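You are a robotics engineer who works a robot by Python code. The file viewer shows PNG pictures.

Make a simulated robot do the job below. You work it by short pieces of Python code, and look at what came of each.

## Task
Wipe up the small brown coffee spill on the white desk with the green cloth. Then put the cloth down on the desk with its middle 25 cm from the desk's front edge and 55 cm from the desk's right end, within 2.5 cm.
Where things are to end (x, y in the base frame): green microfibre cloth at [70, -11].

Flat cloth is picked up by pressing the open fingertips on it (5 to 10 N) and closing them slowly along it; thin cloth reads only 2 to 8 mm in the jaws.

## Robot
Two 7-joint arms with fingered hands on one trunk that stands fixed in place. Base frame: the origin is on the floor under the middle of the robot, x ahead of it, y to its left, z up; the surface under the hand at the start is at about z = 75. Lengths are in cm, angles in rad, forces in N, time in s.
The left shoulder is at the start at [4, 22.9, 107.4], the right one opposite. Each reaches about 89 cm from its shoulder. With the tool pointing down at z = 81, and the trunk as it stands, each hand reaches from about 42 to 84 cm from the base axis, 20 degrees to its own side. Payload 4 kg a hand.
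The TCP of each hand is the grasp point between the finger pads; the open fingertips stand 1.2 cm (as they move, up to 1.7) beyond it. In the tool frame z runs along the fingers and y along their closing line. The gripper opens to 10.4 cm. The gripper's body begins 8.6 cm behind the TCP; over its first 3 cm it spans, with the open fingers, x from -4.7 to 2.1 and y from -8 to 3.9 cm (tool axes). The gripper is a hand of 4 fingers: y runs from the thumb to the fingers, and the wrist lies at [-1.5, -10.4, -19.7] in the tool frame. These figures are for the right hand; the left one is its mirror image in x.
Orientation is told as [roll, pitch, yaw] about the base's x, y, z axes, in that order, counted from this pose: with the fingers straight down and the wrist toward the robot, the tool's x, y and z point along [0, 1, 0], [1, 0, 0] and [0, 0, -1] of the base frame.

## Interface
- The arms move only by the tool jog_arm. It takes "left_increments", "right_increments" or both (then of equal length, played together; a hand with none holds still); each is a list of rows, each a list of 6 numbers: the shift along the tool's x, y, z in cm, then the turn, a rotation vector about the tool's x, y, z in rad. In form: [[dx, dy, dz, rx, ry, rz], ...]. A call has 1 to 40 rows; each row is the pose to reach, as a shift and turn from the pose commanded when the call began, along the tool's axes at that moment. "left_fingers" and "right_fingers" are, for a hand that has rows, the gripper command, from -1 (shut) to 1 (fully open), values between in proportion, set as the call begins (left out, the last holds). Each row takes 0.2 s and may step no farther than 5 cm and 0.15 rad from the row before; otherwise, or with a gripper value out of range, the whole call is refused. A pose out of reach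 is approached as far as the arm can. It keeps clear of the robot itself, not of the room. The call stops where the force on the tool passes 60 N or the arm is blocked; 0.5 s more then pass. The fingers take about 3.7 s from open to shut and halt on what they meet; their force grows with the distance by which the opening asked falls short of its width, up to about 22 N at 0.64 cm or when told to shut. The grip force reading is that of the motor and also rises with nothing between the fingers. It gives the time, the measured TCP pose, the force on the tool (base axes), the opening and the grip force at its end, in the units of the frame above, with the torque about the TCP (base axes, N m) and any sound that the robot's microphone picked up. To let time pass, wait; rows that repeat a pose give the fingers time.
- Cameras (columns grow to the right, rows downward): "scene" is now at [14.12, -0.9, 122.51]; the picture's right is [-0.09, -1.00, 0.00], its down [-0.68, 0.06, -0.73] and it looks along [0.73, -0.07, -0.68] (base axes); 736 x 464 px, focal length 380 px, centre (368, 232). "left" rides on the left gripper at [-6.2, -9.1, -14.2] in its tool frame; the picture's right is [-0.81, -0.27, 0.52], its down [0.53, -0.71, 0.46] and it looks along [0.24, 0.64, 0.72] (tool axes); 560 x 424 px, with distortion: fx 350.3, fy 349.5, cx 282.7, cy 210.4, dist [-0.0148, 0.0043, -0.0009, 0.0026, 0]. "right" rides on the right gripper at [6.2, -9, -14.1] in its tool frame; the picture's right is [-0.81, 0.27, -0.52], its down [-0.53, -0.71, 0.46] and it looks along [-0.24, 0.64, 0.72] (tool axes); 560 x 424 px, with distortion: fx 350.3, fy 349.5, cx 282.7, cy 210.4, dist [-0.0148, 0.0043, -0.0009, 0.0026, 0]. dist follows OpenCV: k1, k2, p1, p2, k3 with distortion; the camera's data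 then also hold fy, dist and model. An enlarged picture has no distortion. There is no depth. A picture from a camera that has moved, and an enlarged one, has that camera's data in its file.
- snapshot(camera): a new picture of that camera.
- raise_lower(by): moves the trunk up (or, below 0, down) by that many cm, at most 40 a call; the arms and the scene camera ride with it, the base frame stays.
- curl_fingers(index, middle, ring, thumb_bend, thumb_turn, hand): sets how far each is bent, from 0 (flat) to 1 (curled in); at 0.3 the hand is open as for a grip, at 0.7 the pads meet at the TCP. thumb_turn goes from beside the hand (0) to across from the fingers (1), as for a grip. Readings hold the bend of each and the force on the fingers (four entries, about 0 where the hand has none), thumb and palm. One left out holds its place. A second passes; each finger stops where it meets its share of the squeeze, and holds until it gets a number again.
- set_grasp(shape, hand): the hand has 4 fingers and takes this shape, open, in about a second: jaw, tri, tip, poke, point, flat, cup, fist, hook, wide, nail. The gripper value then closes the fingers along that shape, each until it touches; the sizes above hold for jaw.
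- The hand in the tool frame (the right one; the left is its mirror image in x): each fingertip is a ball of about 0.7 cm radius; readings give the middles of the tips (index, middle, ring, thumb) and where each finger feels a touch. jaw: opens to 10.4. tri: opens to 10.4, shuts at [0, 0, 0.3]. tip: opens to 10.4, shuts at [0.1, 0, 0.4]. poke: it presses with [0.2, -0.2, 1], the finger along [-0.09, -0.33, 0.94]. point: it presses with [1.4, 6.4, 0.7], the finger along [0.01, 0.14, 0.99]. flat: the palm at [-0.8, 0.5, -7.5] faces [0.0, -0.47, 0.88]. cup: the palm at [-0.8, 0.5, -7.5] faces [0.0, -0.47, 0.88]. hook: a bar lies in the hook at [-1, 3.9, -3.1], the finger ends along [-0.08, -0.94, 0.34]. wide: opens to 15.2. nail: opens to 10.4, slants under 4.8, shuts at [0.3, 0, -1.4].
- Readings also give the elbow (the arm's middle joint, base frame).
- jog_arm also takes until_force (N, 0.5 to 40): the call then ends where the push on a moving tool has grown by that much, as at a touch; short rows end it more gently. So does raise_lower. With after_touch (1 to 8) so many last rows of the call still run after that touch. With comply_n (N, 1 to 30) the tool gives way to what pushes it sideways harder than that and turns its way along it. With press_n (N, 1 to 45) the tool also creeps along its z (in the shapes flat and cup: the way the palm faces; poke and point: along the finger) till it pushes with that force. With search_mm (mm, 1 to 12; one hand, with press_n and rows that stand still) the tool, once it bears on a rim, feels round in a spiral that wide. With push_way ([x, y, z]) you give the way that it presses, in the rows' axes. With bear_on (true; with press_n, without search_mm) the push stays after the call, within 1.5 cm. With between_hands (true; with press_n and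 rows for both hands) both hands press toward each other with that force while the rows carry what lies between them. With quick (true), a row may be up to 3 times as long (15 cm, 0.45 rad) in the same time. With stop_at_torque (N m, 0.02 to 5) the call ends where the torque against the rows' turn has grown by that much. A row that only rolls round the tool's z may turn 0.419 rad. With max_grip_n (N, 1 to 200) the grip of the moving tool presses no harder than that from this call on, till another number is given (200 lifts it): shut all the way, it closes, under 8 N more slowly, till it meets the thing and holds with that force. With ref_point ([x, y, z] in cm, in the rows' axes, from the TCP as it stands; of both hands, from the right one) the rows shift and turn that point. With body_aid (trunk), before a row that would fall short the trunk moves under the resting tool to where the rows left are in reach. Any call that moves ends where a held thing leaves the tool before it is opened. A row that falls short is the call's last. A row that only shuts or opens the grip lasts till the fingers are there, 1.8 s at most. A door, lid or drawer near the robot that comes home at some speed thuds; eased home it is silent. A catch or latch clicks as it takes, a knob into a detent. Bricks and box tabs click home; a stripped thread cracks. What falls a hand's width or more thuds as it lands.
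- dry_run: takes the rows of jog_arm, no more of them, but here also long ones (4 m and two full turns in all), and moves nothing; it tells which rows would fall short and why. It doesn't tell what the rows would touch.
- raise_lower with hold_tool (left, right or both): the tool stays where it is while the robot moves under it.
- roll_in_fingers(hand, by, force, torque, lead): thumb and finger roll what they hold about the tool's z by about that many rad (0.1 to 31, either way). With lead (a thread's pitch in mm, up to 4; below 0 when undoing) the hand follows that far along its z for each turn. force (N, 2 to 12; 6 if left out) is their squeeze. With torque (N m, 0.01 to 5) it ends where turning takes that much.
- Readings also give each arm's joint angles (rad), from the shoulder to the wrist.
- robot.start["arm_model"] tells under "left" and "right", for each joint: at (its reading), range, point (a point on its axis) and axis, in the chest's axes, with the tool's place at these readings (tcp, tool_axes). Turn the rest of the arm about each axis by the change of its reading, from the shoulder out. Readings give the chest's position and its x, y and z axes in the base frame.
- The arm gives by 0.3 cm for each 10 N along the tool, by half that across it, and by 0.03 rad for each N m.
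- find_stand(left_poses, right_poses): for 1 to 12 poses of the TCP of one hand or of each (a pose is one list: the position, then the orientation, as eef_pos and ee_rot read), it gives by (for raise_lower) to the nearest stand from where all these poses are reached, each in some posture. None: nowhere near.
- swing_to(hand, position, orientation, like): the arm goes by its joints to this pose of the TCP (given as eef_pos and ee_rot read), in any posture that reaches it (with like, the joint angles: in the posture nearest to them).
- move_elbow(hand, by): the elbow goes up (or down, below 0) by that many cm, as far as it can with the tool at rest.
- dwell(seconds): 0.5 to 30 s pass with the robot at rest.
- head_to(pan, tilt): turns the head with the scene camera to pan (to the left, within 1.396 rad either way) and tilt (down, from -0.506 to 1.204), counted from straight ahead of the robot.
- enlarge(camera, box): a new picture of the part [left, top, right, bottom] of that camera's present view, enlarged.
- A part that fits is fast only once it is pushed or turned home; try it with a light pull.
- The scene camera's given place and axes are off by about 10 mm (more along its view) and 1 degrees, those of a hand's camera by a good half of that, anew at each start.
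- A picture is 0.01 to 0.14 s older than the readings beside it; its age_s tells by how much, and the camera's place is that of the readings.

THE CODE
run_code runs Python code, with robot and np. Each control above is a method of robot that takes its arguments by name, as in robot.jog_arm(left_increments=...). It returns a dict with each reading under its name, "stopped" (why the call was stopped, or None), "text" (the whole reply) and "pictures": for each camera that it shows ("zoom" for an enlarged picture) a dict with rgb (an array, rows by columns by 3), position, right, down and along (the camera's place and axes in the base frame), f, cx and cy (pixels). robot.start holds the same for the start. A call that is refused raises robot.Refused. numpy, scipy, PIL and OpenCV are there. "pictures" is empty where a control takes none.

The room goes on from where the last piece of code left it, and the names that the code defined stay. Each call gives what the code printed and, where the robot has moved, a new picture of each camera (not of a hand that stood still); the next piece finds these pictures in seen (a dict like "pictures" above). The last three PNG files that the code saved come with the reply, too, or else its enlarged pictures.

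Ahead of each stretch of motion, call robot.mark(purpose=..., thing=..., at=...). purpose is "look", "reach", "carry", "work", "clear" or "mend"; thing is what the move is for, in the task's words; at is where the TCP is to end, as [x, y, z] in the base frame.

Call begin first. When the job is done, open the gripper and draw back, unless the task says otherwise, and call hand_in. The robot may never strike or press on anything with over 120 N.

Request:
begin()

```text
The code runs in /workdir/runs/start0.
time_s: 0.0
left_eef_pos: [53.8, 32.06, 96.55]
left_ee_rot: [0.004, 0.002, 0.001]
left_force: [0.2, 0.2, 0.2]
left_wrist_torque: [0.01, 0.01, 0.01]
left_grip_width: 10.36
left_gripper_force: 0.1
left_shape: jaw
left_bend: [0.3, 0.3, 0.3, 0.3, 0.97]
left_finger forces: [0.0, 0.0, 0.1, 0.0, 0.0, 0.0]
left_fingertips: [[-0.58, 5.77, 0.25], [1.11, 5.9, 0.34], [2.76, 6.01, 0.01], [0.0, -5.96, 0.21]]
left_joint angles: [0.846, 0.726, -0.204, 2.019, 0.812, -1.944, 0.471]
left_elbow: [25.56, 45.26, 92.21]
right_eef_pos: [56.15, -13.41, 99.44]
right_ee_rot: [-0.004, 0.001, 0.001]
right_force: [0.7, 1.0, -0.5]
right_wrist_torque: [0.04, -0.02, 0.01]
right_grip_width: 10.35
right_gripper_force: 0.0
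right_shape: jaw
right_bend: [0.3, 0.3, 0.3, 0.3, 0.97]
right_finger forces: [0.0, 0.1, 0.0, 0.0, 0.0, 0.0]
right_fingertips: [[0.59, 5.75, 0.34], [-1.13, 5.91, 0.46], [-2.79, 5.86, 0.03], [-0.03, -5.93, 0.26]]
right_joint angles: [1.203, 0.443, -0.689, 1.93, 0.742, -2.012, 0.864]
right_elbow: [34.55, -36.19, 97.96]
trunk travel left (down, up): [-27.9, 22.7]
chest position: [1.53, -0.09, 107.37]
chest axes: [[0.9999, -0.0002, -0.0137], [0.0002, 1.0, 0.0], [0.0137, 0.0, 0.9999]]
head pan, tilt: [-0.094, 0.733]
at 0 s; pictures: scene, right, left
```

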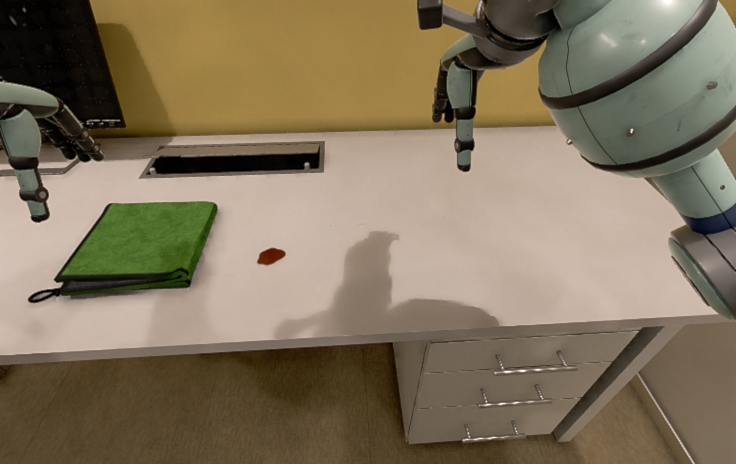

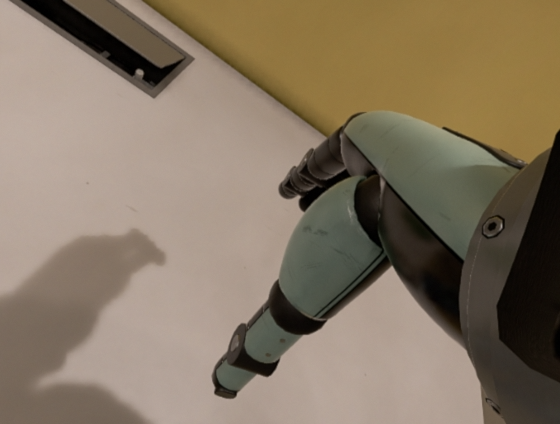

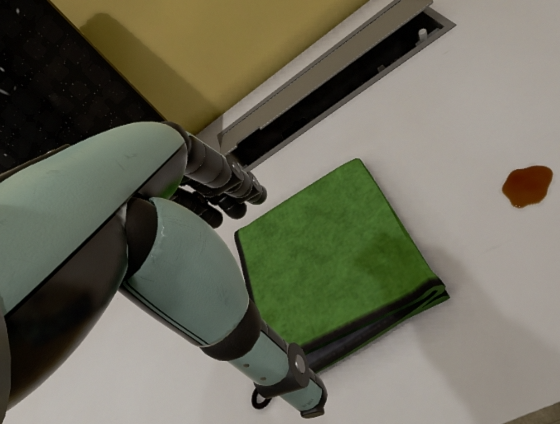

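```python
import numpy as np
from PIL import Image
S=robot.start
print(S.keys())
P=S['pictures']
for k,p in P.items():
    print(k,{a:(b if a!='rgb' else b.shape) for a,b in p.items()})
def ray(p,u,v):
    d=np.array(p['along'])+np.array(p['right'])*(u-p['cx'])/p['f']+np.array(p['down'])*(v-p['cy'])/p.get('fy',p['f'])
    return np.array(p['position'],float),d/np.linalg.norm(d)
def hit(p,u,v,z=75):
    o,d=ray(p,u,v); return o+d*(z-o[2])/d[2]
for n,(u,v) in dict(spill=(271,256),c1=(108,204),c2=(216,203),c3=(190,286),c4=(56,281),fe1=(0,355),fe2=(368,335),fe3=(716,315),be=(400,129)).items():
    print(n,hit(P['scene'],u,v).round(1))
for n,(u,v) in dict(spill=(527,186),c1=(237,232),c2=(358,158),c3=(449,297)).items():
    print(n,hit(P['left'],u,v).round(1))
z1=robot.enlarge(camera='scene',box=[15,180,305,320])
z2=robot.enlarge(camera='left',box=[220,140,480,424])
```

```text
dict_keys(['stopped', 'text', 'time_s', 'left_eef_pos', 'left_ee_rot', 'left_force', 'left_wrist_torque', 'left_grip_width', 'left_gripper_force', 'left_shape', 'left_bend', 'left_finger forces', 'left_fingertips', 'left_joint angles', 'left_elbow', 'right_eef_pos', 'right_ee_rot', 'right_force', 'right_wrist_torque', 'right_grip_width', 'right_gripper_force', 'right_shape', 'right_bend', 'right_finger forces', 'right_fingertips', 'right_joint angles', 'right_elbow', 'trunk travel left (down, up)', 'chest position', 'chest axes', 'head pan, tilt', 'pictures', 'arm_model'])
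scene {'position': array([ 14.12,  -0.9 , 122.51]), 'right': array([-0.0948, -0.9955,  0.0013]), 'down': array([-0.6756,  0.0633, -0.7345]), 'along': array([ 0.7311, -0.0705, -0.6786]), 'f': 379.8, 'cx': 368.0, 'cy': 232.0, 'age_s': 0.052, 'rgb': (464, 736, 3)}
right {'position': array([ 47.12,  -7.1 , 113.55]), 'right': array([ 0.2751, -0.8107,  0.5169]), 'down': array([-0.7139, -0.5323, -0.4549]), 'along': array([ 0.644 , -0.2439, -0.7251]), 'f': 350.3, 'cx': 282.7, 'cy': 210.4, 'fy': 349.5, 'dist': array([-0.0148,  0.0043, -0.0009,  0.0026,  0.    ]), 'model': 'radial', 'age_s': 0.038, 'rgb': (424, 560, 3)}
left {'position': array([ 44.79,  25.83, 110.7 ]), 'right': array([-0.2763, -0.8091, -0.5187]), 'down': array([-0.7142,  0.5341, -0.4526]), 'along': array([ 0.6431,  0.2454, -0.7254]), 'f': 350.3, 'cx': 282.7, 'cy': 210.4, 'fy': 349.5, 'dist': array([-0.0148,  0.0043, -0.0009,  0.0026,  0.    ]), 'model': 'radial', 'age_s': 0.053, 'rgb': (424, 560, 3)}
spill [60.8 11.4 75. ]
c1 [78.4 45.2 75. ]
c2 [76.7 23.7 75. ]
c3 [55.3 23.7 75. ]
c4 [58.4 45.4 75. ]
fe1 [45.4 46.4 75. ]
fe2 [43.8 -3.8 75. ]
fe3 [ 42.3 -55.8  75. ]
be [104.  -17.9  75. ]
spill [61.7 13.8 75. ]
c1 [77.9 45.8 75. ]
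c2 [76.9 25.4 75. ]
c3 [55.8 25.6 75. ]
at 0 s; pictures: 002_zoom.png, 003_zoom.png
```

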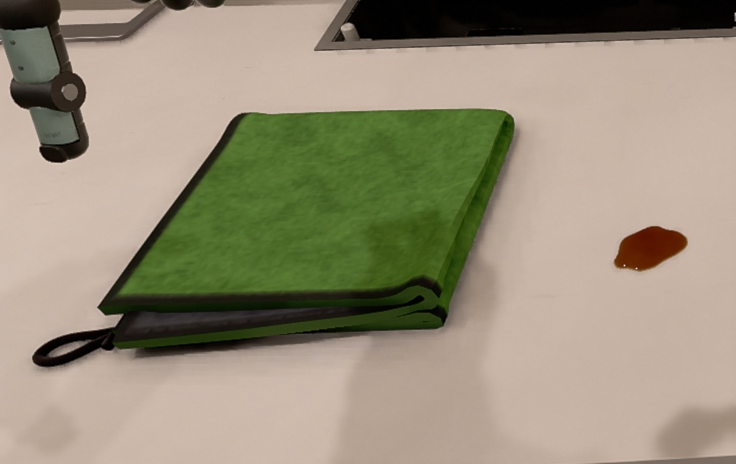

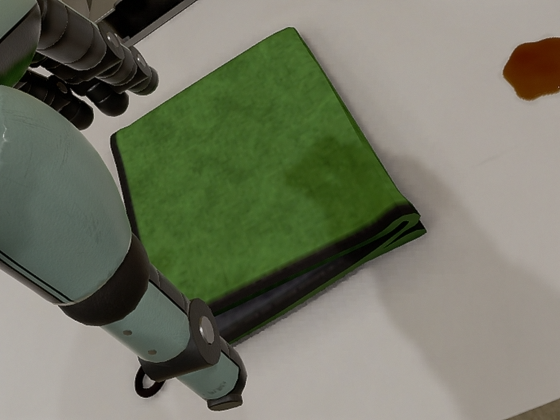

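```python
za=robot.enlarge(camera='scene',box=[20,245,140,320])
zb=robot.enlarge(camera='scene',box=[120,190,290,300])
zc=robot.enlarge(camera='left',box=[340,240,470,340])
for z in (z1,z2,za,zb,zc):
    print({a:(b if a!='rgb' else b.shape) for a,b in z['pictures']['zoom'].items()})
print(S['arm_model'])
```

```text
{'position': array([ 14.12,  -0.9 , 122.51]), 'right': array([-0.0948, -0.9955,  0.0013]), 'down': array([-0.6756,  0.0633, -0.7345]), 'along': array([ 0.7311, -0.0705, -0.6786]), 'f': 963.9, 'cx': 895.9, 'cy': 186.3, 'age_s': 0.052, 'rgb': (464, 736, 3)}
{'position': array([ 44.79,  25.83, 110.7 ]), 'right': array([-0.2763, -0.8091, -0.5187]), 'down': array([-0.7142,  0.5341, -0.4526]), 'along': array([ 0.6431,  0.2454, -0.7254]), 'f': 513.6, 'cx': 181.3, 'cy': 103.5, 'age_s': 0.053, 'rgb': (420, 560, 3)}
{'position': array([ 14.12,  -0.9 , 122.51]), 'right': array([-0.0948, -0.9955,  0.0013]), 'down': array([-0.6756,  0.0633, -0.7345]), 'along': array([ 0.7311, -0.0705, -0.6786]), 'f': 2329.3, 'cx': 2134.4, 'cy': -77.7, 'age_s': 0.052, 'rgb': (464, 736, 3)}
{'position': array([ 14.12,  -0.9 , 122.51]), 'right': array([-0.0948, -0.9955,  0.0013]), 'down': array([-0.6756,  0.0633, -0.7345]), 'along': array([ 0.7311, -0.0705, -0.6786]), 'f': 1602.0, 'cx': 1055.6, 'cy': 177.2, 'age_s': 0.052, 'rgb': (464, 736, 3)}
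{'position': array([ 44.79,  25.83, 110.7 ]), 'right': array([-0.2763, -0.8091, -0.5187]), 'down': array([-0.7142,  0.5341, -0.4526]), 'along': array([ 0.6431,  0.2454, -0.7254]), 'f': 1459.3, 'cx': -230.1, 'cy': -123.7, 'age_s': 0.053, 'rgb': (420, 560, 3)}
{'left': {'at': [0.84579, 0.72641, -0.20508, 2.019, 0.81088, -1.9436, 0.47159], 'range': [[-1.15192, 2.96706], [-0.40143, 2.56563], [-2.56563, 2.56563], [0.03491, 2.51327], [-2.86234, 2.86234], [-2.00713, 2.00713], [-3.00197, 3.00197]], 'point': [[2.53, 15.79, 0.07], [2.53, 22.89, 0.07], [8.39, 29.75, -4.97], [24.3, 45.31, -14.76], [31.1, 42.64, -7.16], [40.17, 33.52, 10.01], [43.6, 33.53, 5.71]], 'axis': [[0.0, -1.0, 0.0], [0.6529, 0.0, 0.7574], [-0.5662, -0.6642, 0.4881], [0.3596, -0.7319, -0.5788], [-0.423, 0.425, -0.8002], [-0.3552, -0.8903, -0.285], [-0.6222, -0.0024, 0.7829]], 'slides': [False, False, False, False, False, False, False], 'tcp': [51.12, 32.08, -9.44], 'tool_axes': [[-0.0005, 1.0, 0.0027], [0.9997, 0.0004, 0.0258], [0.0258, 0.0027, -0.9997]]}, 'right': {'at': [1.20183, 0.44401, -0.68871, 1.93086, 0.74229, -2.01254, 0.86429], 'range': [[-1.15192, 2.96706], [-0.40143, 2.56563], [-2.56563, 2.56563], [0.03491, 2.51327], [-2.86234, 2.86234], [-2.00713, 2.00713], [-3.00197, 3.00197]], 'point': [[2.53, -15.79, 0.07], [2.53, -22.89, 0.07], [11.28, -27.33, -3.18], [33.3, -35.95, -8.84], [38.21, -29.6, -2.0], [42.35, -14.84, 13.0], [45.78, -14.84, 8.69]], 'axis': [[0.0, -1.0, 0.0], [-0.3479, 0.0, -0.9375], [0.8466, -0.4296, -0.3142], [-0.0898, -0.6972, 0.7112], [0.1927, 0.6885, 0.6992], [0.5943, -0.6489, 0.4751], [0.6234, -0.0015, -0.7819]], 'slides': [False, False, False, False, False, False, False], 'tcp': [53.33, -13.37, -6.44], 'tool_axes': [[0.0006, 1.0, -0.0014], [0.9996, -0.0006, 0.0273], [0.0273, -0.0014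, -0.9996]]}}
at 0 s; pictures: 004_zoom.png, 005_zoom.png, 006_zoom.png
```

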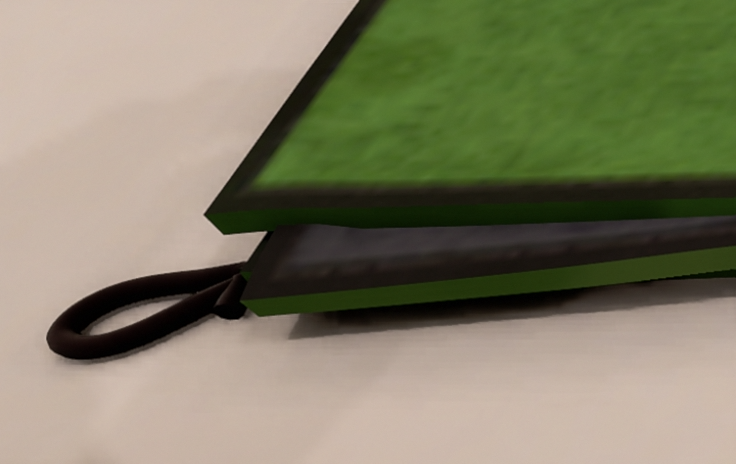

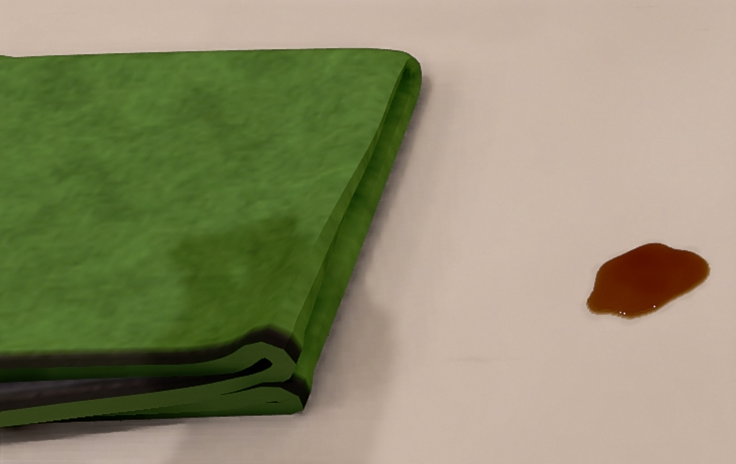

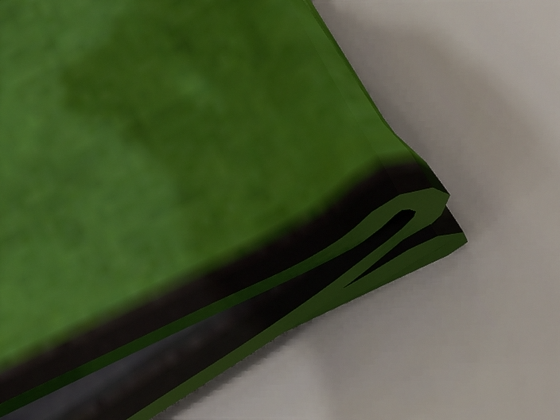

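```python
def tri(*obs):
    A=np.zeros((3,3));b=np.zeros(3);rs=[]
    for p,u,v in obs:
        o,d=ray(p,u,v);M=np.eye(3)-np.outer(d,d);A+=M;b+=M@o;rs.append((o,M))
    x=np.linalg.solve(A,b)
    return x.round(2),[round(np.linalg.norm(M@(x-o)),2) for o,M in rs]
Z1,Z2,ZA,ZB,ZC=[z['pictures']['zoom'] for z in (z1,z2,za,zb,zc)]
print('spill',tri((P['scene'],271,256),(P['left'],527,186)))
print('front right bottom',tri((ZB,303,411),(ZC,466,241)))
print('front right top',tri((ZB,272,343),(ZC,420,188)))
print('back right',tri((ZB,410,55),(Z2,293,28)))
print('back left',tri((Z1,240,114),(Z2,113,135)))
print('loop',tri((ZA,50,345),(Z2,140,394)))
print('cable tray corner',tri((P['scene'],324,172),(P['left'],456,25),(P['right'],154,97)))
print('cable tray corner',tri((P['left'],456,25),(P['right'],154,97)))
for p,u,v in ((P['scene'],324,172),(P['left'],456,25),(P['right'],154,97)): print(hit(p,u,v))
for n,(u,v) in dict(tl=(205,214),tl2=(224,234),bl=(242,299),bl2=(260,315)).items():
    print(n,[hit(ZA,u,v,z).round(1) for z in (75,76,77,78)])
```

```text
spill (array([63.6 , 12.41, 71.72]), [np.float64(0.37), np.float64(0.37)])
front right bottom (array([56.85, 25.26, 72.42]), [np.float64(0.45), np.float64(0.45)])
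front right top (array([57.28, 25.45, 75.97]), [np.float64(0.5), np.float64(0.5)])
back right (array([79.04, 25.18, 72.8 ]), [np.float64(0.4), np.float64(0.4)])
back left (array([79.49, 46.27, 73.89]), [np.float64(0.55), np.float64(0.55)])
loop (array([55.12, 49.02, 74.31]), [np.float64(0.52), np.float64(0.52)])
cable tray corner (array([88.02,  3.68, 73.69]), [np.float64(1.55), np.float64(0.8), np.float64(1.17)])
cable tray corner (array([87.2 ,  4.6 , 74.52]), [np.float64(0.49), np.float64(0.49)])
[85.78508799  2.04061651 75.        ]
[87.38794484  4.74438689 75.        ]
[86.02930584  4.28614316 75.        ]
tl [array([58.8, 46. , 75. ]), array([57.8, 45. , 76. ]), array([56.9, 44. , 77. ]), array([55.9, 43.1, 78. ])]
tl2 [array([58. , 45.2, 75. ]), array([57.1, 44.2, 76. ]), array([56.1, 43.2, 77. ]), array([55.2, 42.3, 78. ])]
bl [array([55.7, 43.6, 75. ]), array([54.8, 42.7, 76. ]), array([54. , 41.8, 77. ]), array([53.1, 40.8, 78. ])]
bl2 [array([55.1, 42.9, 75. ]), array([54.3, 42. , 76. ]), array([53.4, 41.1, 77. ]), array([52.5, 40.2, 78. ])]
at 0 s; pictures: none, as the robot has not moved
```

```python
from scipy.spatial.transform import Rotation as Rot
R0=np.array([[0,1,0],[1,0,0],[0,0,-1]],float).T
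def Rof(rpy): return Rot.from_euler('xyz',rpy).as_matrix()@R0
def proj(p,X):
    d=np.array(X)-p['position']; z=d@p['along']
    return np.array([p['cx']+p['f']*(d@p['right'])/z,p['cy']+p.get('fy',p['f'])*(d@p['down'])/z])
def rows_for(p0,r0,poses):
    Ra=Rof(r0);out=[]
    for p,r in poses:
        out.append([float(a) for a in list(Ra.T@(np.array(p,float)-np.array(p0)))+list(Rot.from_matrix(Ra.T@Rof(r)).as_rotvec())])
    return out
for yaw in (0,-0.2,-0.4):
    poses=[([66,35,81],[0,0,0]),([66,35,76.5],[0,0,0]),([61.5,13,84],[0,0,yaw/2]),([61.5,13,76.5],[0,0,yaw/2]),([55,8,76.5],[0,0,yaw/2]),([70,-11,88],[0,0,yaw]),([70,-11,76.5],[0,0,yaw]),([72,-13,76.5],[0,0,yaw])]
    print(yaw,robot.dry_run(left_increments=rows_for(S['left_eef_pos'],S['left_ee_rot'],poses))['text'])
for h in ('left','right'):
    for t in S[h+'_fingertips']:
        X=np.array(S[h+'_eef_pos'])+Rof(S[h+'_ee_rot'])@np.array(t)
        print(h,X.round(2),proj(P['scene'],X).round(1),proj(P[h],X).round(1))
zd=robot.enlarge(camera='scene',box=[0,135,140,230])['pictures']['zoom']
ze=robot.enlarge(camera='scene',box=[390,90,530,180])['pictures']['zoom']
zf=robot.enlarge(camera='scene',box=[560,240,736,350])['pictures']['zoom']
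from PIL import ImageDraw
def draw(p,pts,name,r=0.7):
    im=Image.fromarray(p['rgb']);d=ImageDraw.Draw(im)
    for X in pts:
        u,v=proj(p,X);rr=r*p['f']/((np.array(X)-p['position'])@p['along'])
        d.ellipse([u-rr,v-rr,u+rr,v+rr],outline=(255,0,0))
    im.save(name)
def tips(s,h): return [np.array(s[h+'_eef_pos'])+Rof(s[h+'_ee_rot'])@np.array(t) for t in s[h+'_fingertips']]
draw(zd,tips(S,'left'),'a.png');draw(ze,tips(S,'right'),'b.png');draw(zf,[],'c.png')
```

```text
0 left hand would fall short: row 6, 7, 8 (row 6: the arm would meet the other arm; short by 3.0 cm and 0.0 rad; no clear posture reaches the last pose from here; it does with the tool turned by [-0.367, -0.367, 0.0] rad about the base axes; with body_aid the robot looks for a place from which the rows are in reach)
left fingertips at the last pose, as now bent (base frame): [[77.6, -13.6, 76.3], [77.7, -11.9, 76.2], [77.8, -10.2, 76.6], [65.9, -13.0, 76.4]]
-0.2 left hand would fall short: row 7, 8 (row 7: the arm would meet the other arm; short by 10.1 cm and 0.0 rad; the last pose is in reach with the trunk moved by -15.0 cm; with body_aid the robot looks for a place from which the rows are in reach)
left fingertips at the last pose, as now bent (base frame): [[77.4, -14.7, 76.3], [77.8, -13.1, 76.2], [78.2, -11.5, 76.6], [66.0, -11.8, 76.4]]
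-0.4 left hand would fall short: row 8 (row 8: the arm is stretched; short by 0.9 cm and 0.0 rad; the last pose is in reach with the trunk moved by -5.0 cm; with body_aid the robot looks for a place from which the rows are in reach)
left fingertips at the last pose, as now bent (base frame): [[76.9, -15.8, 76.3], [77.7, -14.3, 76.2], [78.4, -12.8, 76.6], [66.4, -10.7, 76.4]]
left [59.57 31.49 96.29] [ 82.9 158.8] [263.3 193.9]
left [59.7  33.18 96.2 ] [ 69.9 159.5] [242.  207.8]
left [59.81 34.83 96.54] [ 55.4 157.4] [218.1 218.1]
left [47.84 32.05 96.35] [ 26.5 218. ] [322.1 402.6]
right [ 61.9  -12.82  99.09] [421.7 115.6] [302.8 195.2]
right [ 62.06 -14.54  98.98] [433.8 115.3] [324.2 209.1]
right [ 62.01 -16.19  99.42] [446.2 112. ] [348.8 220.5]
right [ 50.22 -13.45  99.19] [447.6 161.1] [246.9 403.2]
at 0 s; pictures: scene, a.png, b.png, c.png
```

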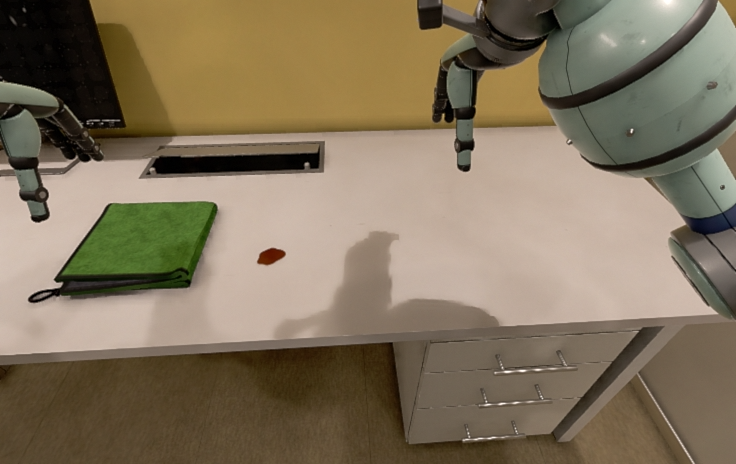

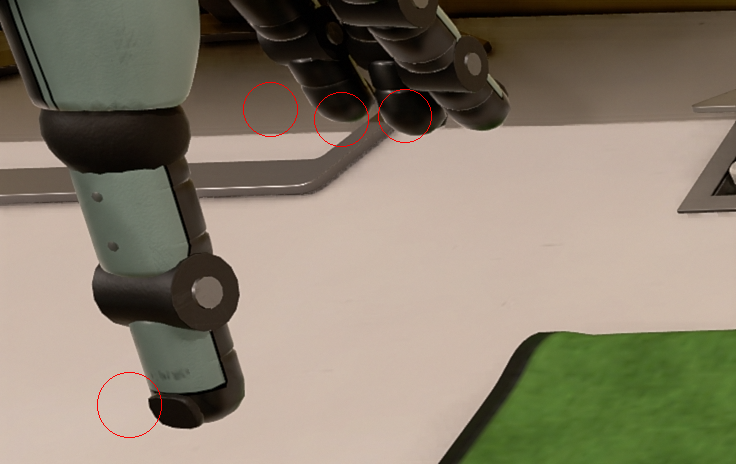

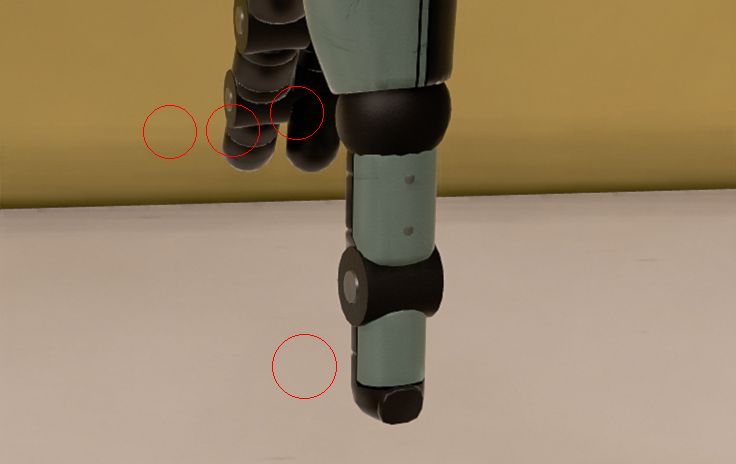

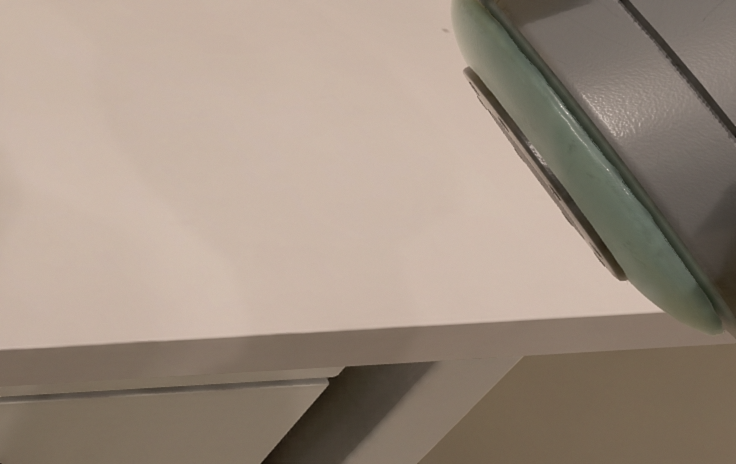

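```python
from scipy.optimize import least_squares
import cv2
g=P['scene']['rgb'].astype(float)
# front edge of the top and back edge of the desk
lum=cv2.GaussianBlur(g.mean(2),(0,0),0.7)
fe=[];be=[]
for u in list(range(5,260,20))+list(range(510,710,20)):
    v0=int(355-u*40/716); col=lum[v0-5:v0+6,u-2:u+3].mean(1); d=-np.diff(col); i=int(np.argmax(d[1:-1]))+1
    w=d[i-1:i+2].clip(0); fe.append((u+.5,v0-5+1+(w*np.arange(i-1,i+2)).sum()/w.sum()))
bl=cv2.GaussianBlur(g[...,2],(0,0),0.7)
for u in list(range(190,430,20))+list(range(490,550,20)):
    v0=int(136-(u-170)*10/380); col=bl[v0-6:v0+7,u-2:u+3].mean(1); d=np.diff(col); i=int(np.argmax(d[1:-1]))+1
    w=d[i-1:i+2].clip(0); be.append((u+.5,v0-6+1+(w*np.arange(i-1,i+2)).sum()/w.sum()))
def corr(p,x):
    M=np.array([p['right'],p['down'],p['along']]).T
    M2=M@Rot.from_rotvec(x[3:]).as_matrix()
    q=dict(p);q['position']=p['position']+M@x[:3];q['right'],q['down'],q['along']=M2.T
    return q
TL,TR=tips(S,'left'),tips(S,'right')
obs=[(zd,TL[0],(478,100)),(zd,TL[1],(413,105)),(zd,TL[2],(340,92)),(zd,TL[3],(205,388)),(ze,TR[0],(248,145)),(ze,TR[1],(313,145)),(ze,TR[3],(386,385))]
def res(x,useedge):
    r=[]
    for p,X,uv in obs: r+=list((proj(corr(p,x),X)-uv)/6)
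    r+=list(x[:3]/1.2)+list(x[3:]/0.018)
    if useedge:
        q=corr(P['scene'],x)
        for e in (fe,be):
            xs=np.array([hit(q,u,v)[0] for u,v in e]); r+=list((xs-xs.mean())/0.3)
    return np.array(r)
for ue in (0,1):
    s=least_squares(res,np.zeros(6),args=(ue,));XS=s.x
    print(XS.round(3),s.fun[:14].round(1))
    q=corr(P['scene'],XS)
    print([hit(q,*e).round(1) for e in (fe[0],fe[10],fe[-1],be[0],be[-1])])
    print('spill',hit(q,271.5,256.5),tri((q,271.5,256.5),(P['left'],527,186)))
    print('tray',hit(q,324,172))
    print('front right bottom',hit(corr(ZB,XS),303,411),tri((corr(ZB,XS),303,411),(ZC,466,241)))
    print('front right top',tri((corr(ZB,XS),272,343),(ZC,420,188)))
    print('back right',tri((corr(ZB,XS),410,55),(Z2,293,28)))
    print('back left',tri((corr(Z1,XS),240,114),(Z2,113,135)))
    print('front left',hit(corr(ZA,XS),260,315,75.5),hit(corr(ZA,XS),205,214,77.5))
```

```text
[-1.146 -0.284  0.311  0.    -0.01  -0.019] [-0.3  0.3 -0.  -0.2  0.5  0.1 -0.1 -0.1 -0.  -0.  -0.4 -0.1  0.3  0. ]
[array([44.6, 46.7, 75. ]), array([44.5, 20.2, 75. ]), array([ 44.2, -50.9,  75. ]), array([104.3,  37.9,  75. ]), array([104.1, -50.1,  75. ])]
spill [60.78207249 12.98101083 75.        ] (array([62.34, 13.35, 73.51]), [np.float64(0.09), np.float64(0.09)])
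tray [86.08800044  4.2673692  75.        ]
front right bottom [54.82780293 25.13733963 75.        ] (array([55.99, 25.69, 73.77]), [np.float64(0.15), np.float64(0.15)])
front right top (array([56.36, 25.88, 77.29]), [np.float64(0.12), np.float64(0.12)])
back right (array([75.86, 25.51, 75.6 ]), [np.float64(0.19), np.float64(0.19)])
back left (array([76.9 , 45.7 , 75.79]), [np.float64(0.37), np.float64(0.37)])
front left [54.00139211 43.73658737 75.5       ] [55.66104658 44.8323741  77.5       ]
[-0.965 -0.343  0.375 -0.    -0.013 -0.021] [-0.3  0.2  0.  -0.3  0.6 -0.1 -0.3 -0.2  0.1  0.1 -0.3  0.   0.1  0.3]
[array([44.5, 46.7, 75. ]), array([44.4, 20.2, 75. ]), array([ 44.4, -50.9,  75. ]), array([104.2,  38.1,  75. ]), array([104.2, -49.9,  75. ])]
spill [60.77936316 12.98165936 75.        ] (array([62.33, 13.35, 73.51]), [np.float64(0.09), np.float64(0.09)])
tray [86.08470009  4.35398144 75.        ]
front right bottom [54.79480423 25.12143075 75.        ] (array([56.  , 25.7 , 73.73]), [np.float64(0.16), np.float64(0.16)])
front right top (array([56.36, 25.88, 77.25]), [np.float64(0.12), np.float64(0.12)])
back right (array([75.78, 25.52, 75.66]), [np.float64(0.21), np.float64(0.21)])
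back left (array([76.77, 45.68, 75.86]), [np.float64(0.42), np.float64(0.42)])
front left [53.91745652 43.73152278 75.5       ] [55.57555077 44.83266773 77.5       ]
at 0 s; pictures: none, as the robot has not moved
```

```python
for yaw in (0,-0.15,-0.3):
    poses=[([66,35,81],[0,0,0]),([66,35,76.5],[0,0,0]),([61.5,13,84],[0,0,yaw/2]),([61.5,13,76.5],[0,0,yaw/2]),([55,8,76.5],[0,0,yaw/2]),([70,-11,88],[0,0,yaw]),([70,-11,76.5],[0,0,yaw]),([71.5,-12.5,76.5],[0,0,yaw])]
    rp=[(S['right_eef_pos'],[0,0,0])]*2+[([52,-40,99],[0,0,0])]*6
    print(yaw,robot.dry_run(left_increments=rows_for(S['left_eef_pos'],S['left_ee_rot'],poses),right_increments=rows_for(S['right_eef_pos'],S['right_ee_rot'],rp))['text'])
```

```text
0 left hand would fall short: row 8 (row 8: joint 2 at its end (1 is at the shoulder); short by 0.8 cm and 0.0 rad; no clear posture reaches the last pose from here; it does with the tool turned by [-0.367, -0.367, 0.0] rad about the base axes; with body_aid the robot looks for a place from which the rows are in reach)
left fingertips at the last pose, as now bent (base frame): [[77.1, -13.1, 76.3], [77.2, -11.4, 76.2], [77.3, -9.7, 76.6], [65.4, -12.5, 76.4]]
right fingertips at the last pose, as now bent (base frame): [[57.5, -39.4, 98.7], [57.6, -41.1, 98.6], [57.6, -42.8, 99.0], [45.8, -40.0, 98.8]]
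-0.15 left hand would fall short: row 8 (row 8: joint 2 at its end (1 is at the shoulder); short by 0.3 cm and 0.0 rad; the last pose is in reach with the trunk moved by -15.0 cm; with body_aid the robot looks for a place from which the rows are in reach)
left fingertips at the last pose, as now bent (base frame): [[77.0, -14.0, 76.3], [77.3, -12.3, 76.2], [77.7, -10.6, 76.6], [65.5, -11.6, 76.4]]
right fingertips at the last pose, as now bent (base frame): [[57.5, -39.4, 98.7], [57.6, -41.1, 98.6], [57.6, -42.8, 99.0], [45.8, -40.0, 98.8]]
-0.3 every row is in reach
left fingertips at the last pose, as now bent (base frame): [[76.7, -14.8, 76.3], [77.3, -13.2, 76.2], [77.9, -11.6, 76.6], [65.7, -10.8, 76.4]]
right fingertips at the last pose, as now bent (base frame): [[57.5, -39.4, 98.7], [57.6, -41.1, 98.6], [57.6, -42.8, 99.0], [45.8, -40.0, 98.8]]
at 0 s; pictures: scene
```

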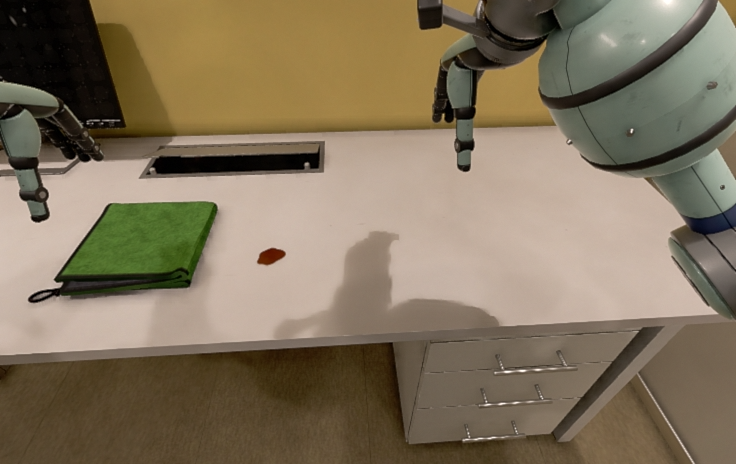

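```python
last=S
def show(r,h='left'):
    print('t',r['time_s'],'stopped',r['stopped'])
    for k in ('eef_pos','ee_rot','force','wrist_torque','grip_width','gripper_force','finger forces','fingertips'):
        print(' ',k,r.get(h+'_'+k))
def path(h,way,n=None,step=3.5):
    """smooth path by way points [(pos,rpy),...] (Bezier), eased at both ends"""
    p0=np.array(last[h+'_eef_pos'],float);r0=np.array(last[h+'_ee_rot'],float)
    C=np.array([np.r_[p0,r0]]+[np.r_[p,r] for p,r in way],float)
    from math import comb
    t=np.linspace(0,1,400);k=len(C)-1
    B=sum(comb(k,i)*((1-t)**(k-i)*t**i)[:,None]*C[i] for i in range(k+1))
    L=np.r_[0,np.cumsum(np.linalg.norm(np.diff(B[:,:3],axis=0),axis=1)+1e-6)]
    if n is None: n=max(2,int(np.ceil(L[-1]*1.3/step)))
    s=np.arange(1,n+1)/n; s=0.4*s+0.6*(3*s*s-2*s**3)
    Q=np.array([np.interp(s*L[-1],L,B[:,j]) for j in range(6)]).T
    return rows_for(p0,r0,[(q[:3],q[3:]) for q in Q])
print('wall',hit(corr(P['scene'],XS),636,385,0),hit(corr(P['scene'],XS),680,460,0))
robot.mark(purpose='reach',thing='green cloth',at=[65.7,34.6,77])
last=robot.jog_arm(left_increments=path('left',[([65.7,34.6,92],[0,0,0]),([65.7,34.6,81],[0,0,0])]),left_fingers=1)
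show(last)
```

```text
wall [ 6.63985131e+01 -9.40438871e+01  1.42108547e-14] [ 44.08085377 -93.66880992   0.        ]
t 2.8 stopped None
  eef_pos [65.41, 34.53, 81.13]
  ee_rot [0.003, 0.002, -0.001]
  force [-0.3, -0.1, -0.9]
  wrist_torque [-0.01, -0.05, -0.01]
  grip_width 10.38
  gripper_force 0.1
  finger forces [0.1, 0.1, 0.1, 0.0, 0.0, 0.0]
  fingertips [[-0.58, 5.77, 0.25], [1.11, 5.9, 0.34], [2.76, 6.01, 0.01], [0.0, -5.96, 0.21]]
at 3 s; pictures: scene, left
```

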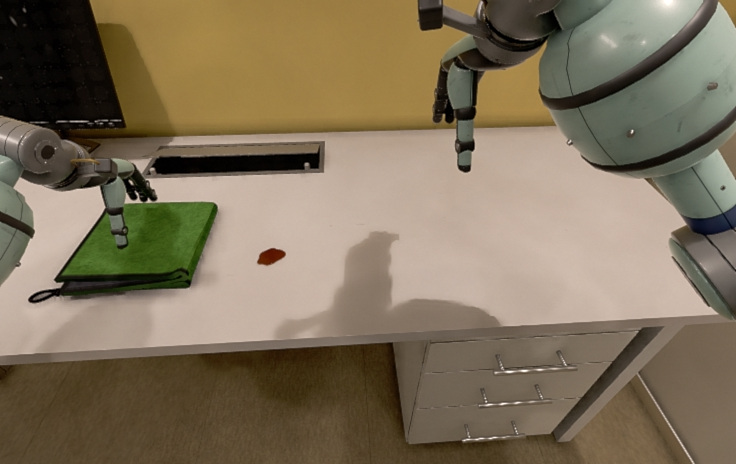

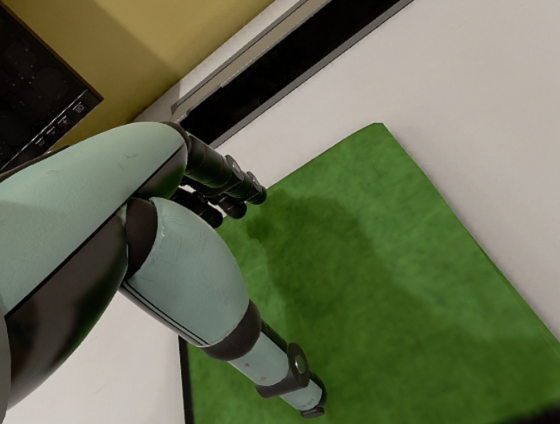

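```python
L1=seen['left']
print('back right',tri((L1,381,124),(P['left'],358,158)))
last=robot.jog_arm(left_increments=[[0,0.2*min(1,i/3),0.4*i,0,0,0] for i in range(1,15)],until_force=4)
show(last);print(last['text'])
```

```text
back right (array([77.36, 25.36, 74.22]), [np.float64(0.16), np.float64(0.16)])
t 5.8 stopped stopped in row 12 (left hand): the force on the tool changed by as much as was asked; the commanded pose now lies on the row's line, as far along as the tool got
  eef_pos [65.83, 34.49, 77.19]
  ee_rot [0.001, -0.002, -0.002]
  force [0.2, -0.9, 2.4]
  wrist_torque [0.0, -0.04, 0.04]
  grip_width 10.35
  gripper_force 0.0
  finger forces [0.0, 0.0, 0.0, 0.0, 0.1, 0.0]
  fingertips [[-0.61, 5.88, 0.22], [1.11, 5.9, 0.34], [2.76, 6.01, 0.01], [0.0, -5.96, 0.21]]
time_s: 5.8
left_eef_pos: [65.83, 34.49, 77.19]
left_ee_rot: [0.001, -0.002, -0.002]
left_force: [0.2, -0.9, 2.4]
left_wrist_torque: [0.0, -0.04, 0.04]
left_grip_width: 10.35
left_gripper_force: 0.0
left_shape: jaw
left_bend: [0.3, 0.3, 0.3, 0.3, 0.97]
left_finger forces: [0.0, 0.0, 0.0, 0.0, 0.1, 0.0]
left_fingertips: [[-0.61, 5.88, 0.22], [1.11, 5.9, 0.34], [2.76, 6.01, 0.01], [0.0, -5.96, 0.21]]
left_joint angles: [0.73, 0.677, -0.456, 1.494, 0.661, -1.295, 0.309]
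left_elbow: [24.38, 43.37, 88.82]
right_eef_pos: [56.08, -13.5, 99.34]
right_ee_rot: [-0.004, 0.001, 0.001]
right_force: [-0.3, 0.4, 0.4]
right_wrist_torque: [0.0, -0.01, 0.04]
right_grip_width: 10.35
right_gripper_force: 0.0
right_shape: jaw
right_bend: [0.3, 0.3, 0.3, 0.3, 0.97]
right_finger forces: [0.0, 0.1, 0.1, 0.1, 0.0, 0.0]
right_fingertips: [[0.59, 5.75, 0.34], [-1.13, 5.91, 0.46], [-2.79, 5.86, 0.03], [-0.03, -5.93, 0.26]]
right_joint angles: [1.199, 0.447, -0.688, 1.934, 0.742, -2.011, 0.864]
right_elbow: [34.55, -36.19, 97.96]
left joints allow a turn about the tool's z of: [1.396, -1.92]
trunk travel left (down, up): [-28.0, 22.7]
chest position: [1.49, -0.11, 107.42]
chest axes: [[0.9999, -0.0001, -0.0133], [0.0001, 1.0, 0.0002], [0.0133, -0.0002, 0.9999]]
head pan, tilt: [-0.094, 0.733]
stopped in row 12 (left hand): the force on the tool changed by as much as was asked; the commanded pose now lies on the row's line, as far along as the tool got
at 6 s; pictures: scene, left
```

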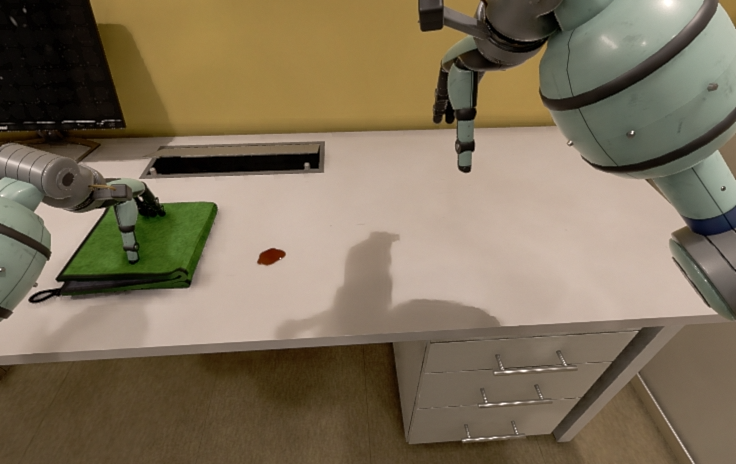

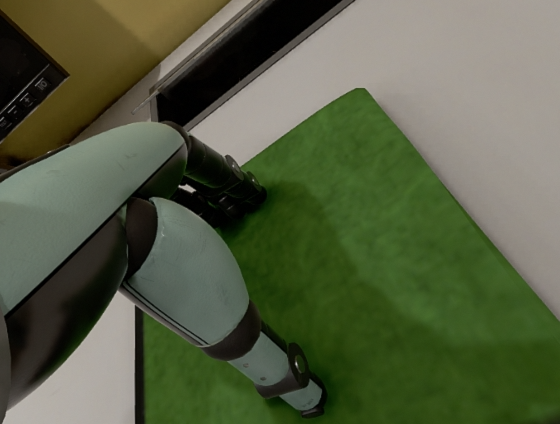

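```python
L2=seen['left']
last=robot.jog_arm(left_increments=[[0]*6]*3,press_n=7)
show(last)
last=robot.jog_arm(left_increments=[[0]*6]*18,press_n=7,left_fingers=-1)
show(last);print(last['text'])
robot.enlarge(camera='scene',box=[15,170,255,320])
```

```text
t 10.1 stopped None
  eef_pos [65.79, 34.63, 77.23]
  ee_rot [0.001, -0.004, -0.002]
  force [-0.1, -0.2, 5.7]
  wrist_torque [0.05, -0.09, -0.01]
  grip_width 9.24
  gripper_force 0.0
  finger forces [0.0, 0.0, 0.1, 0.0, 0.1, 0.0]
  fingertips [[-0.62, 5.87, 0.17], [1.11, 5.9, 0.34], [2.64, 6.01, 0.0], [-0.13, -5.65, 0.27]]
t 18.2 stopped None
  eef_pos [65.78, 34.62, 77.37]
  ee_rot [0.001, -0.001, -0.002]
  force [1.3, -0.1, 7.0]
  wrist_torque [-0.01, 0.06, -0.05]
  grip_width 0.17
  gripper_force 21.7
  finger forces [0.1, 0.1, 0.0, 0.0, 0.1, 0.1]
  fingertips [[-0.66, 0.08, 0.31], [1.29, 0.16, 0.38], [2.78, 0.09, 0.1], [0.06, -3.48, 0.28]]
time_s: 18.2
left_eef_pos: [65.78, 34.62, 77.37]
left_ee_rot: [0.001, -0.001, -0.002]
left_force: [1.3, -0.1, 7.0]
left_mean force: [1.62, -0.25, 7.2]
left_wrist_torque: [-0.01, 0.06, -0.05]
left_grip_width: 0.17
left_gripper_force: 21.7
left_shape: jaw
left_bend: [0.7, 0.71, 0.71, 0.55, 1.0]
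left_finger forces: [0.1, 0.1, 0.0, 0.0, 0.1, 0.1]
left_fingertips: [[-0.66, 0.08, 0.31], [1.29, 0.16, 0.38], [2.78, 0.09, 0.1], [0.06, -3.48, 0.28]]
left_joint angles: [0.731, 0.675, -0.456, 1.487, 0.663, -1.292, 0.304]
left_elbow: [24.67, 43.4, 88.92]
right_eef_pos: [56.04, -13.53, 99.37]
right_ee_rot: [-0.004, 0.001, -0.001]
right_force: [-0.7, 0.6, 0.3]
right_mean force: [-0.02, 0.01, 0.05]
right_wrist_torque: [0.01, 0.02, -0.01]
right_grip_width: 10.35
right_gripper_force: 0.1
right_shape: jaw
right_bend: [0.3, 0.3, 0.3, 0.3, 0.97]
right_finger forces: [0.0, 0.0, 0.1, 0.1, 0.0, 0.1]
right_fingertips: [[0.59, 5.75, 0.34], [-1.13, 5.91, 0.46], [-2.79, 5.86, 0.03], [-0.03, -5.93, 0.26]]
right_joint angles: [1.199, 0.447, -0.688, 1.934, 0.742, -2.011, 0.864]
right_elbow: [34.55, -36.19, 97.96]
left joints allow a turn about the tool's z of: [1.396, -2.094]
trunk travel left (down, up): [-28.0, 22.7]
chest position: [1.44, -0.04, 107.42]
chest axes: [[0.9999, 0.0, -0.0129], [0.0, 1.0, 0.0004], [0.0129, -0.0004, 0.9999]]
head pan, tilt: [-0.094, 0.733]
at 18 s; pictures: scene, left, 024_zoom.png
```

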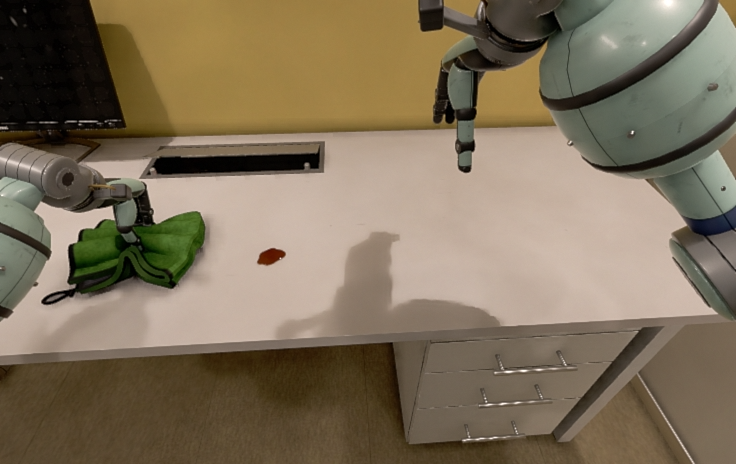

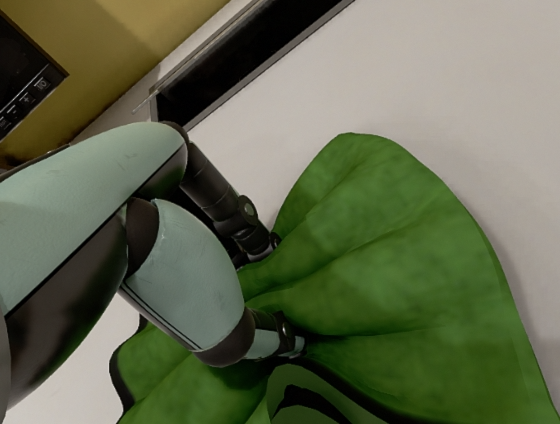

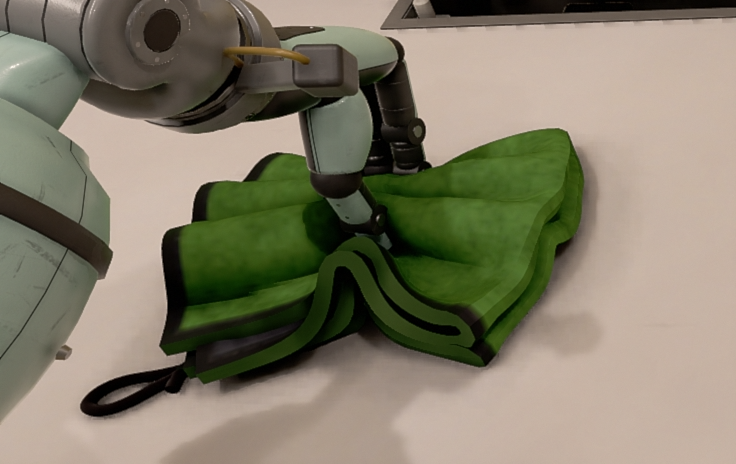

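```python
robot.mark(purpose='carry',thing='green cloth',at=[63,23,83])
n=12
last=robot.jog_arm(left_increments=path('left',[([65.8,34.6,86],[0,0,0]),([63.5,25,87],[0,0,0]),([63,23,83],[0,0,0])],n=n),
                   right_increments=path('right',[([52,-40,99.4],[0,0,0])],n=n))
show(last);print(last['right_eef_pos'],last['right_elbow'])
robot.enlarge(camera='scene',box=[80,160,340,325])
```

```text
t 21.9 stopped None
  eef_pos [63.01, 23.15, 82.52]
  ee_rot [0.001, 0.001, -0.002]
  force [-0.6, -0.2, 0.4]
  wrist_torque [-0.03, -0.01, -0.05]
  grip_width 0.15
  gripper_force 22.6
  finger forces [0.0, 0.0, 0.0, 0.0, 0.0, 0.1]
  fingertips [[-0.66, 0.23, 0.34], [1.3, 0.19, 0.58], [2.78, 0.09, 0.1], [0.1, -3.32, 0.43]]
[51.87, -39.75, 99.38] [16.0, -55.11, 103.93]
at 22 s; pictures: scene, right, left, 027_zoom.png
```

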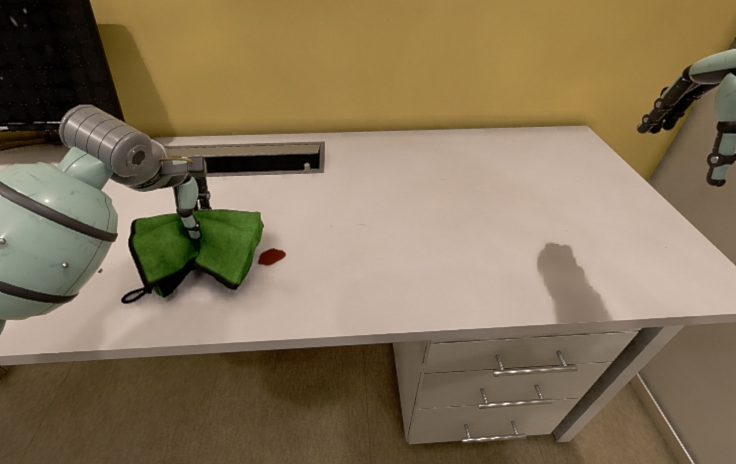

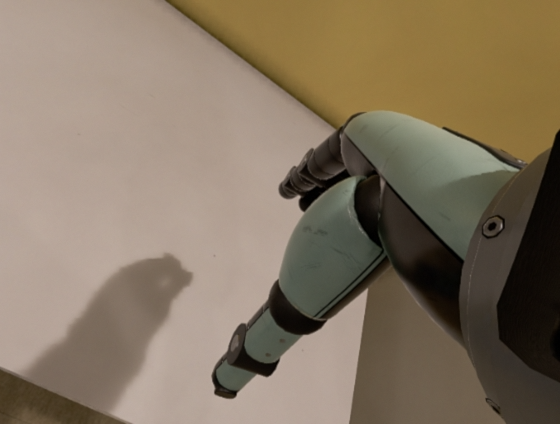

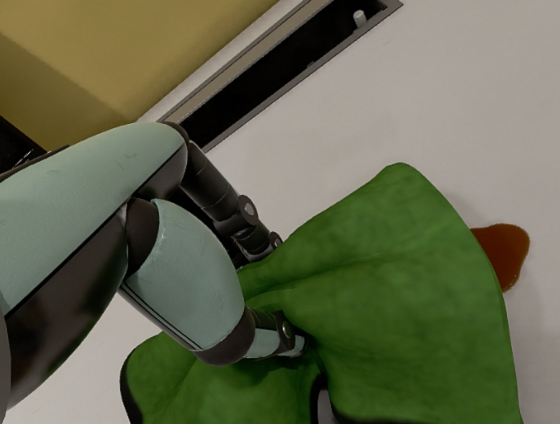

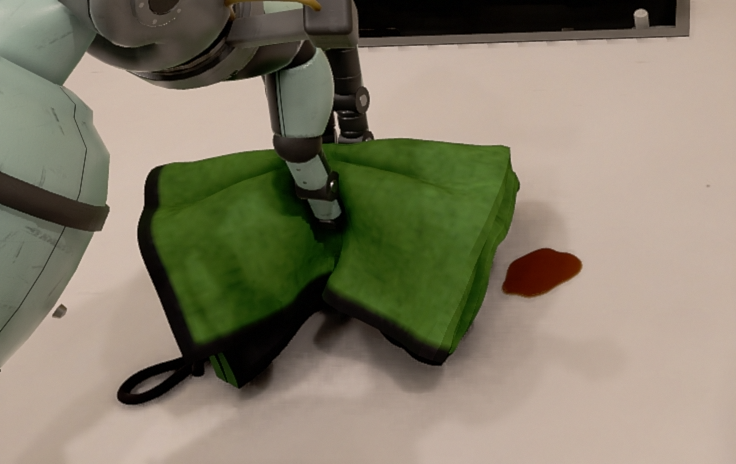

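```python
q=corr(seen['scene'],XS)
print('desk right end',hit(q,587,125,74.7),hit(q,735,267,74.7))
robot.mark(purpose='work',thing='coffee spill',at=[62.7,6.7,77.3])
p0=np.array(last['left_eef_pos']);r0=last['left_ee_rot']
W=[[62.9,22.3,82.0],[62.8,21.0,81.0],[62.7,19.9,79.8],[62.7,19.3,78.8],[62.7,19.2,78.2]]
last=robot.jog_arm(left_increments=rows_for(p0,r0,[(w,[0,0,0]) for w in W]))
show(last)
p0=np.array(last['left_eef_pos']);r0=last['left_ee_rot']
c=np.array([62.7,12.7])
pts=[[62.7,y] for y in np.linspace(p0[1],6.7,50)]+[[c[0]-2.2*np.sin(a),c[1]-6*np.cos(a)] for a in np.linspace(0,4*np.pi,300)]
pts=np.array(pts);Ls=np.r_[0,np.cumsum(np.linalg.norm(np.diff(pts,axis=0),axis=1)+1e-6)]
s=np.r_[0,0,np.linspace(0,Ls[-1],39)[1:]]
W=[[np.interp(a,Ls,pts[:,0]),np.interp(a,Ls,pts[:,1]),p0[2]] for a in s]
if last['stopped'] is None and last['left_force'][2]<20:
    last=robot.jog_arm(left_increments=rows_for(p0,[0,0,0],[(w,[0,0,0]) for w in W]),press_n=7)
    show(last);print(last['text'][-400:])
robot.enlarge(camera='scene',box=[170,170,430,335])
```

```text
desk right end [105.18594833 -66.04986268  74.7       ] [ 53.72838503 -65.97648197  74.7       ]
t 23.6 stopped None
  eef_pos [62.62, 19.07, 78.42]
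  ee_rot [0.002, -0.001, 0.004]
  force [0.6, 0.2, 3.0]
  wrist_torque [0.03, 0.02, -0.08]
  grip_width 0.15
  gripper_force 22.0
  finger forces [0.1, 0.0, 0.1, 0.0, 0.0, 0.0]
  fingertips [[-0.66, 0.23, 0.34], [1.3, 0.19, 0.58], [2.78, 0.09, 0.1], [0.17, -3.43, 0.28]]
t 32.2 stopped None
  eef_pos [62.77, 6.66, 77.68]
  ee_rot [0.004, -0.001, 0.004]
  force [1.5, 1.8, 6.6]
  wrist_torque [0.1, 0.15, -0.08]
  grip_width 0.15
  gripper_force 22.2
  finger forces [0.0, 0.0, 0.0, 0.0, 0.0, 0.0]
  fingertips [[-0.66, 0.23, 0.34], [1.3, 0.19, 0.58], [2.74, 0.0, 0.11], [0.17, -3.43, 0.28]]
86, 0.03], [-0.03, -5.93, 0.26]]
right_joint angles: [1.08, 1.251, -0.599, 1.953, 1.243, -1.539, 0.545]
right_elbow: [16.0, -55.11, 103.93]
left joints allow a turn about the tool's z of: [1.92, -1.745]
trunk travel left (down, up): [-28.0, 22.7]
chest position: [1.44, -0.03, 107.42]
chest axes: [[0.9999, 0.0, -0.0128], [0.0, 1.0, -0.0001], [0.0128, 0.0001, 0.9999]]
head pan, tilt: [-0.094, 0.733]
at 32 s; pictures: scene, left, 031_zoom.png
```

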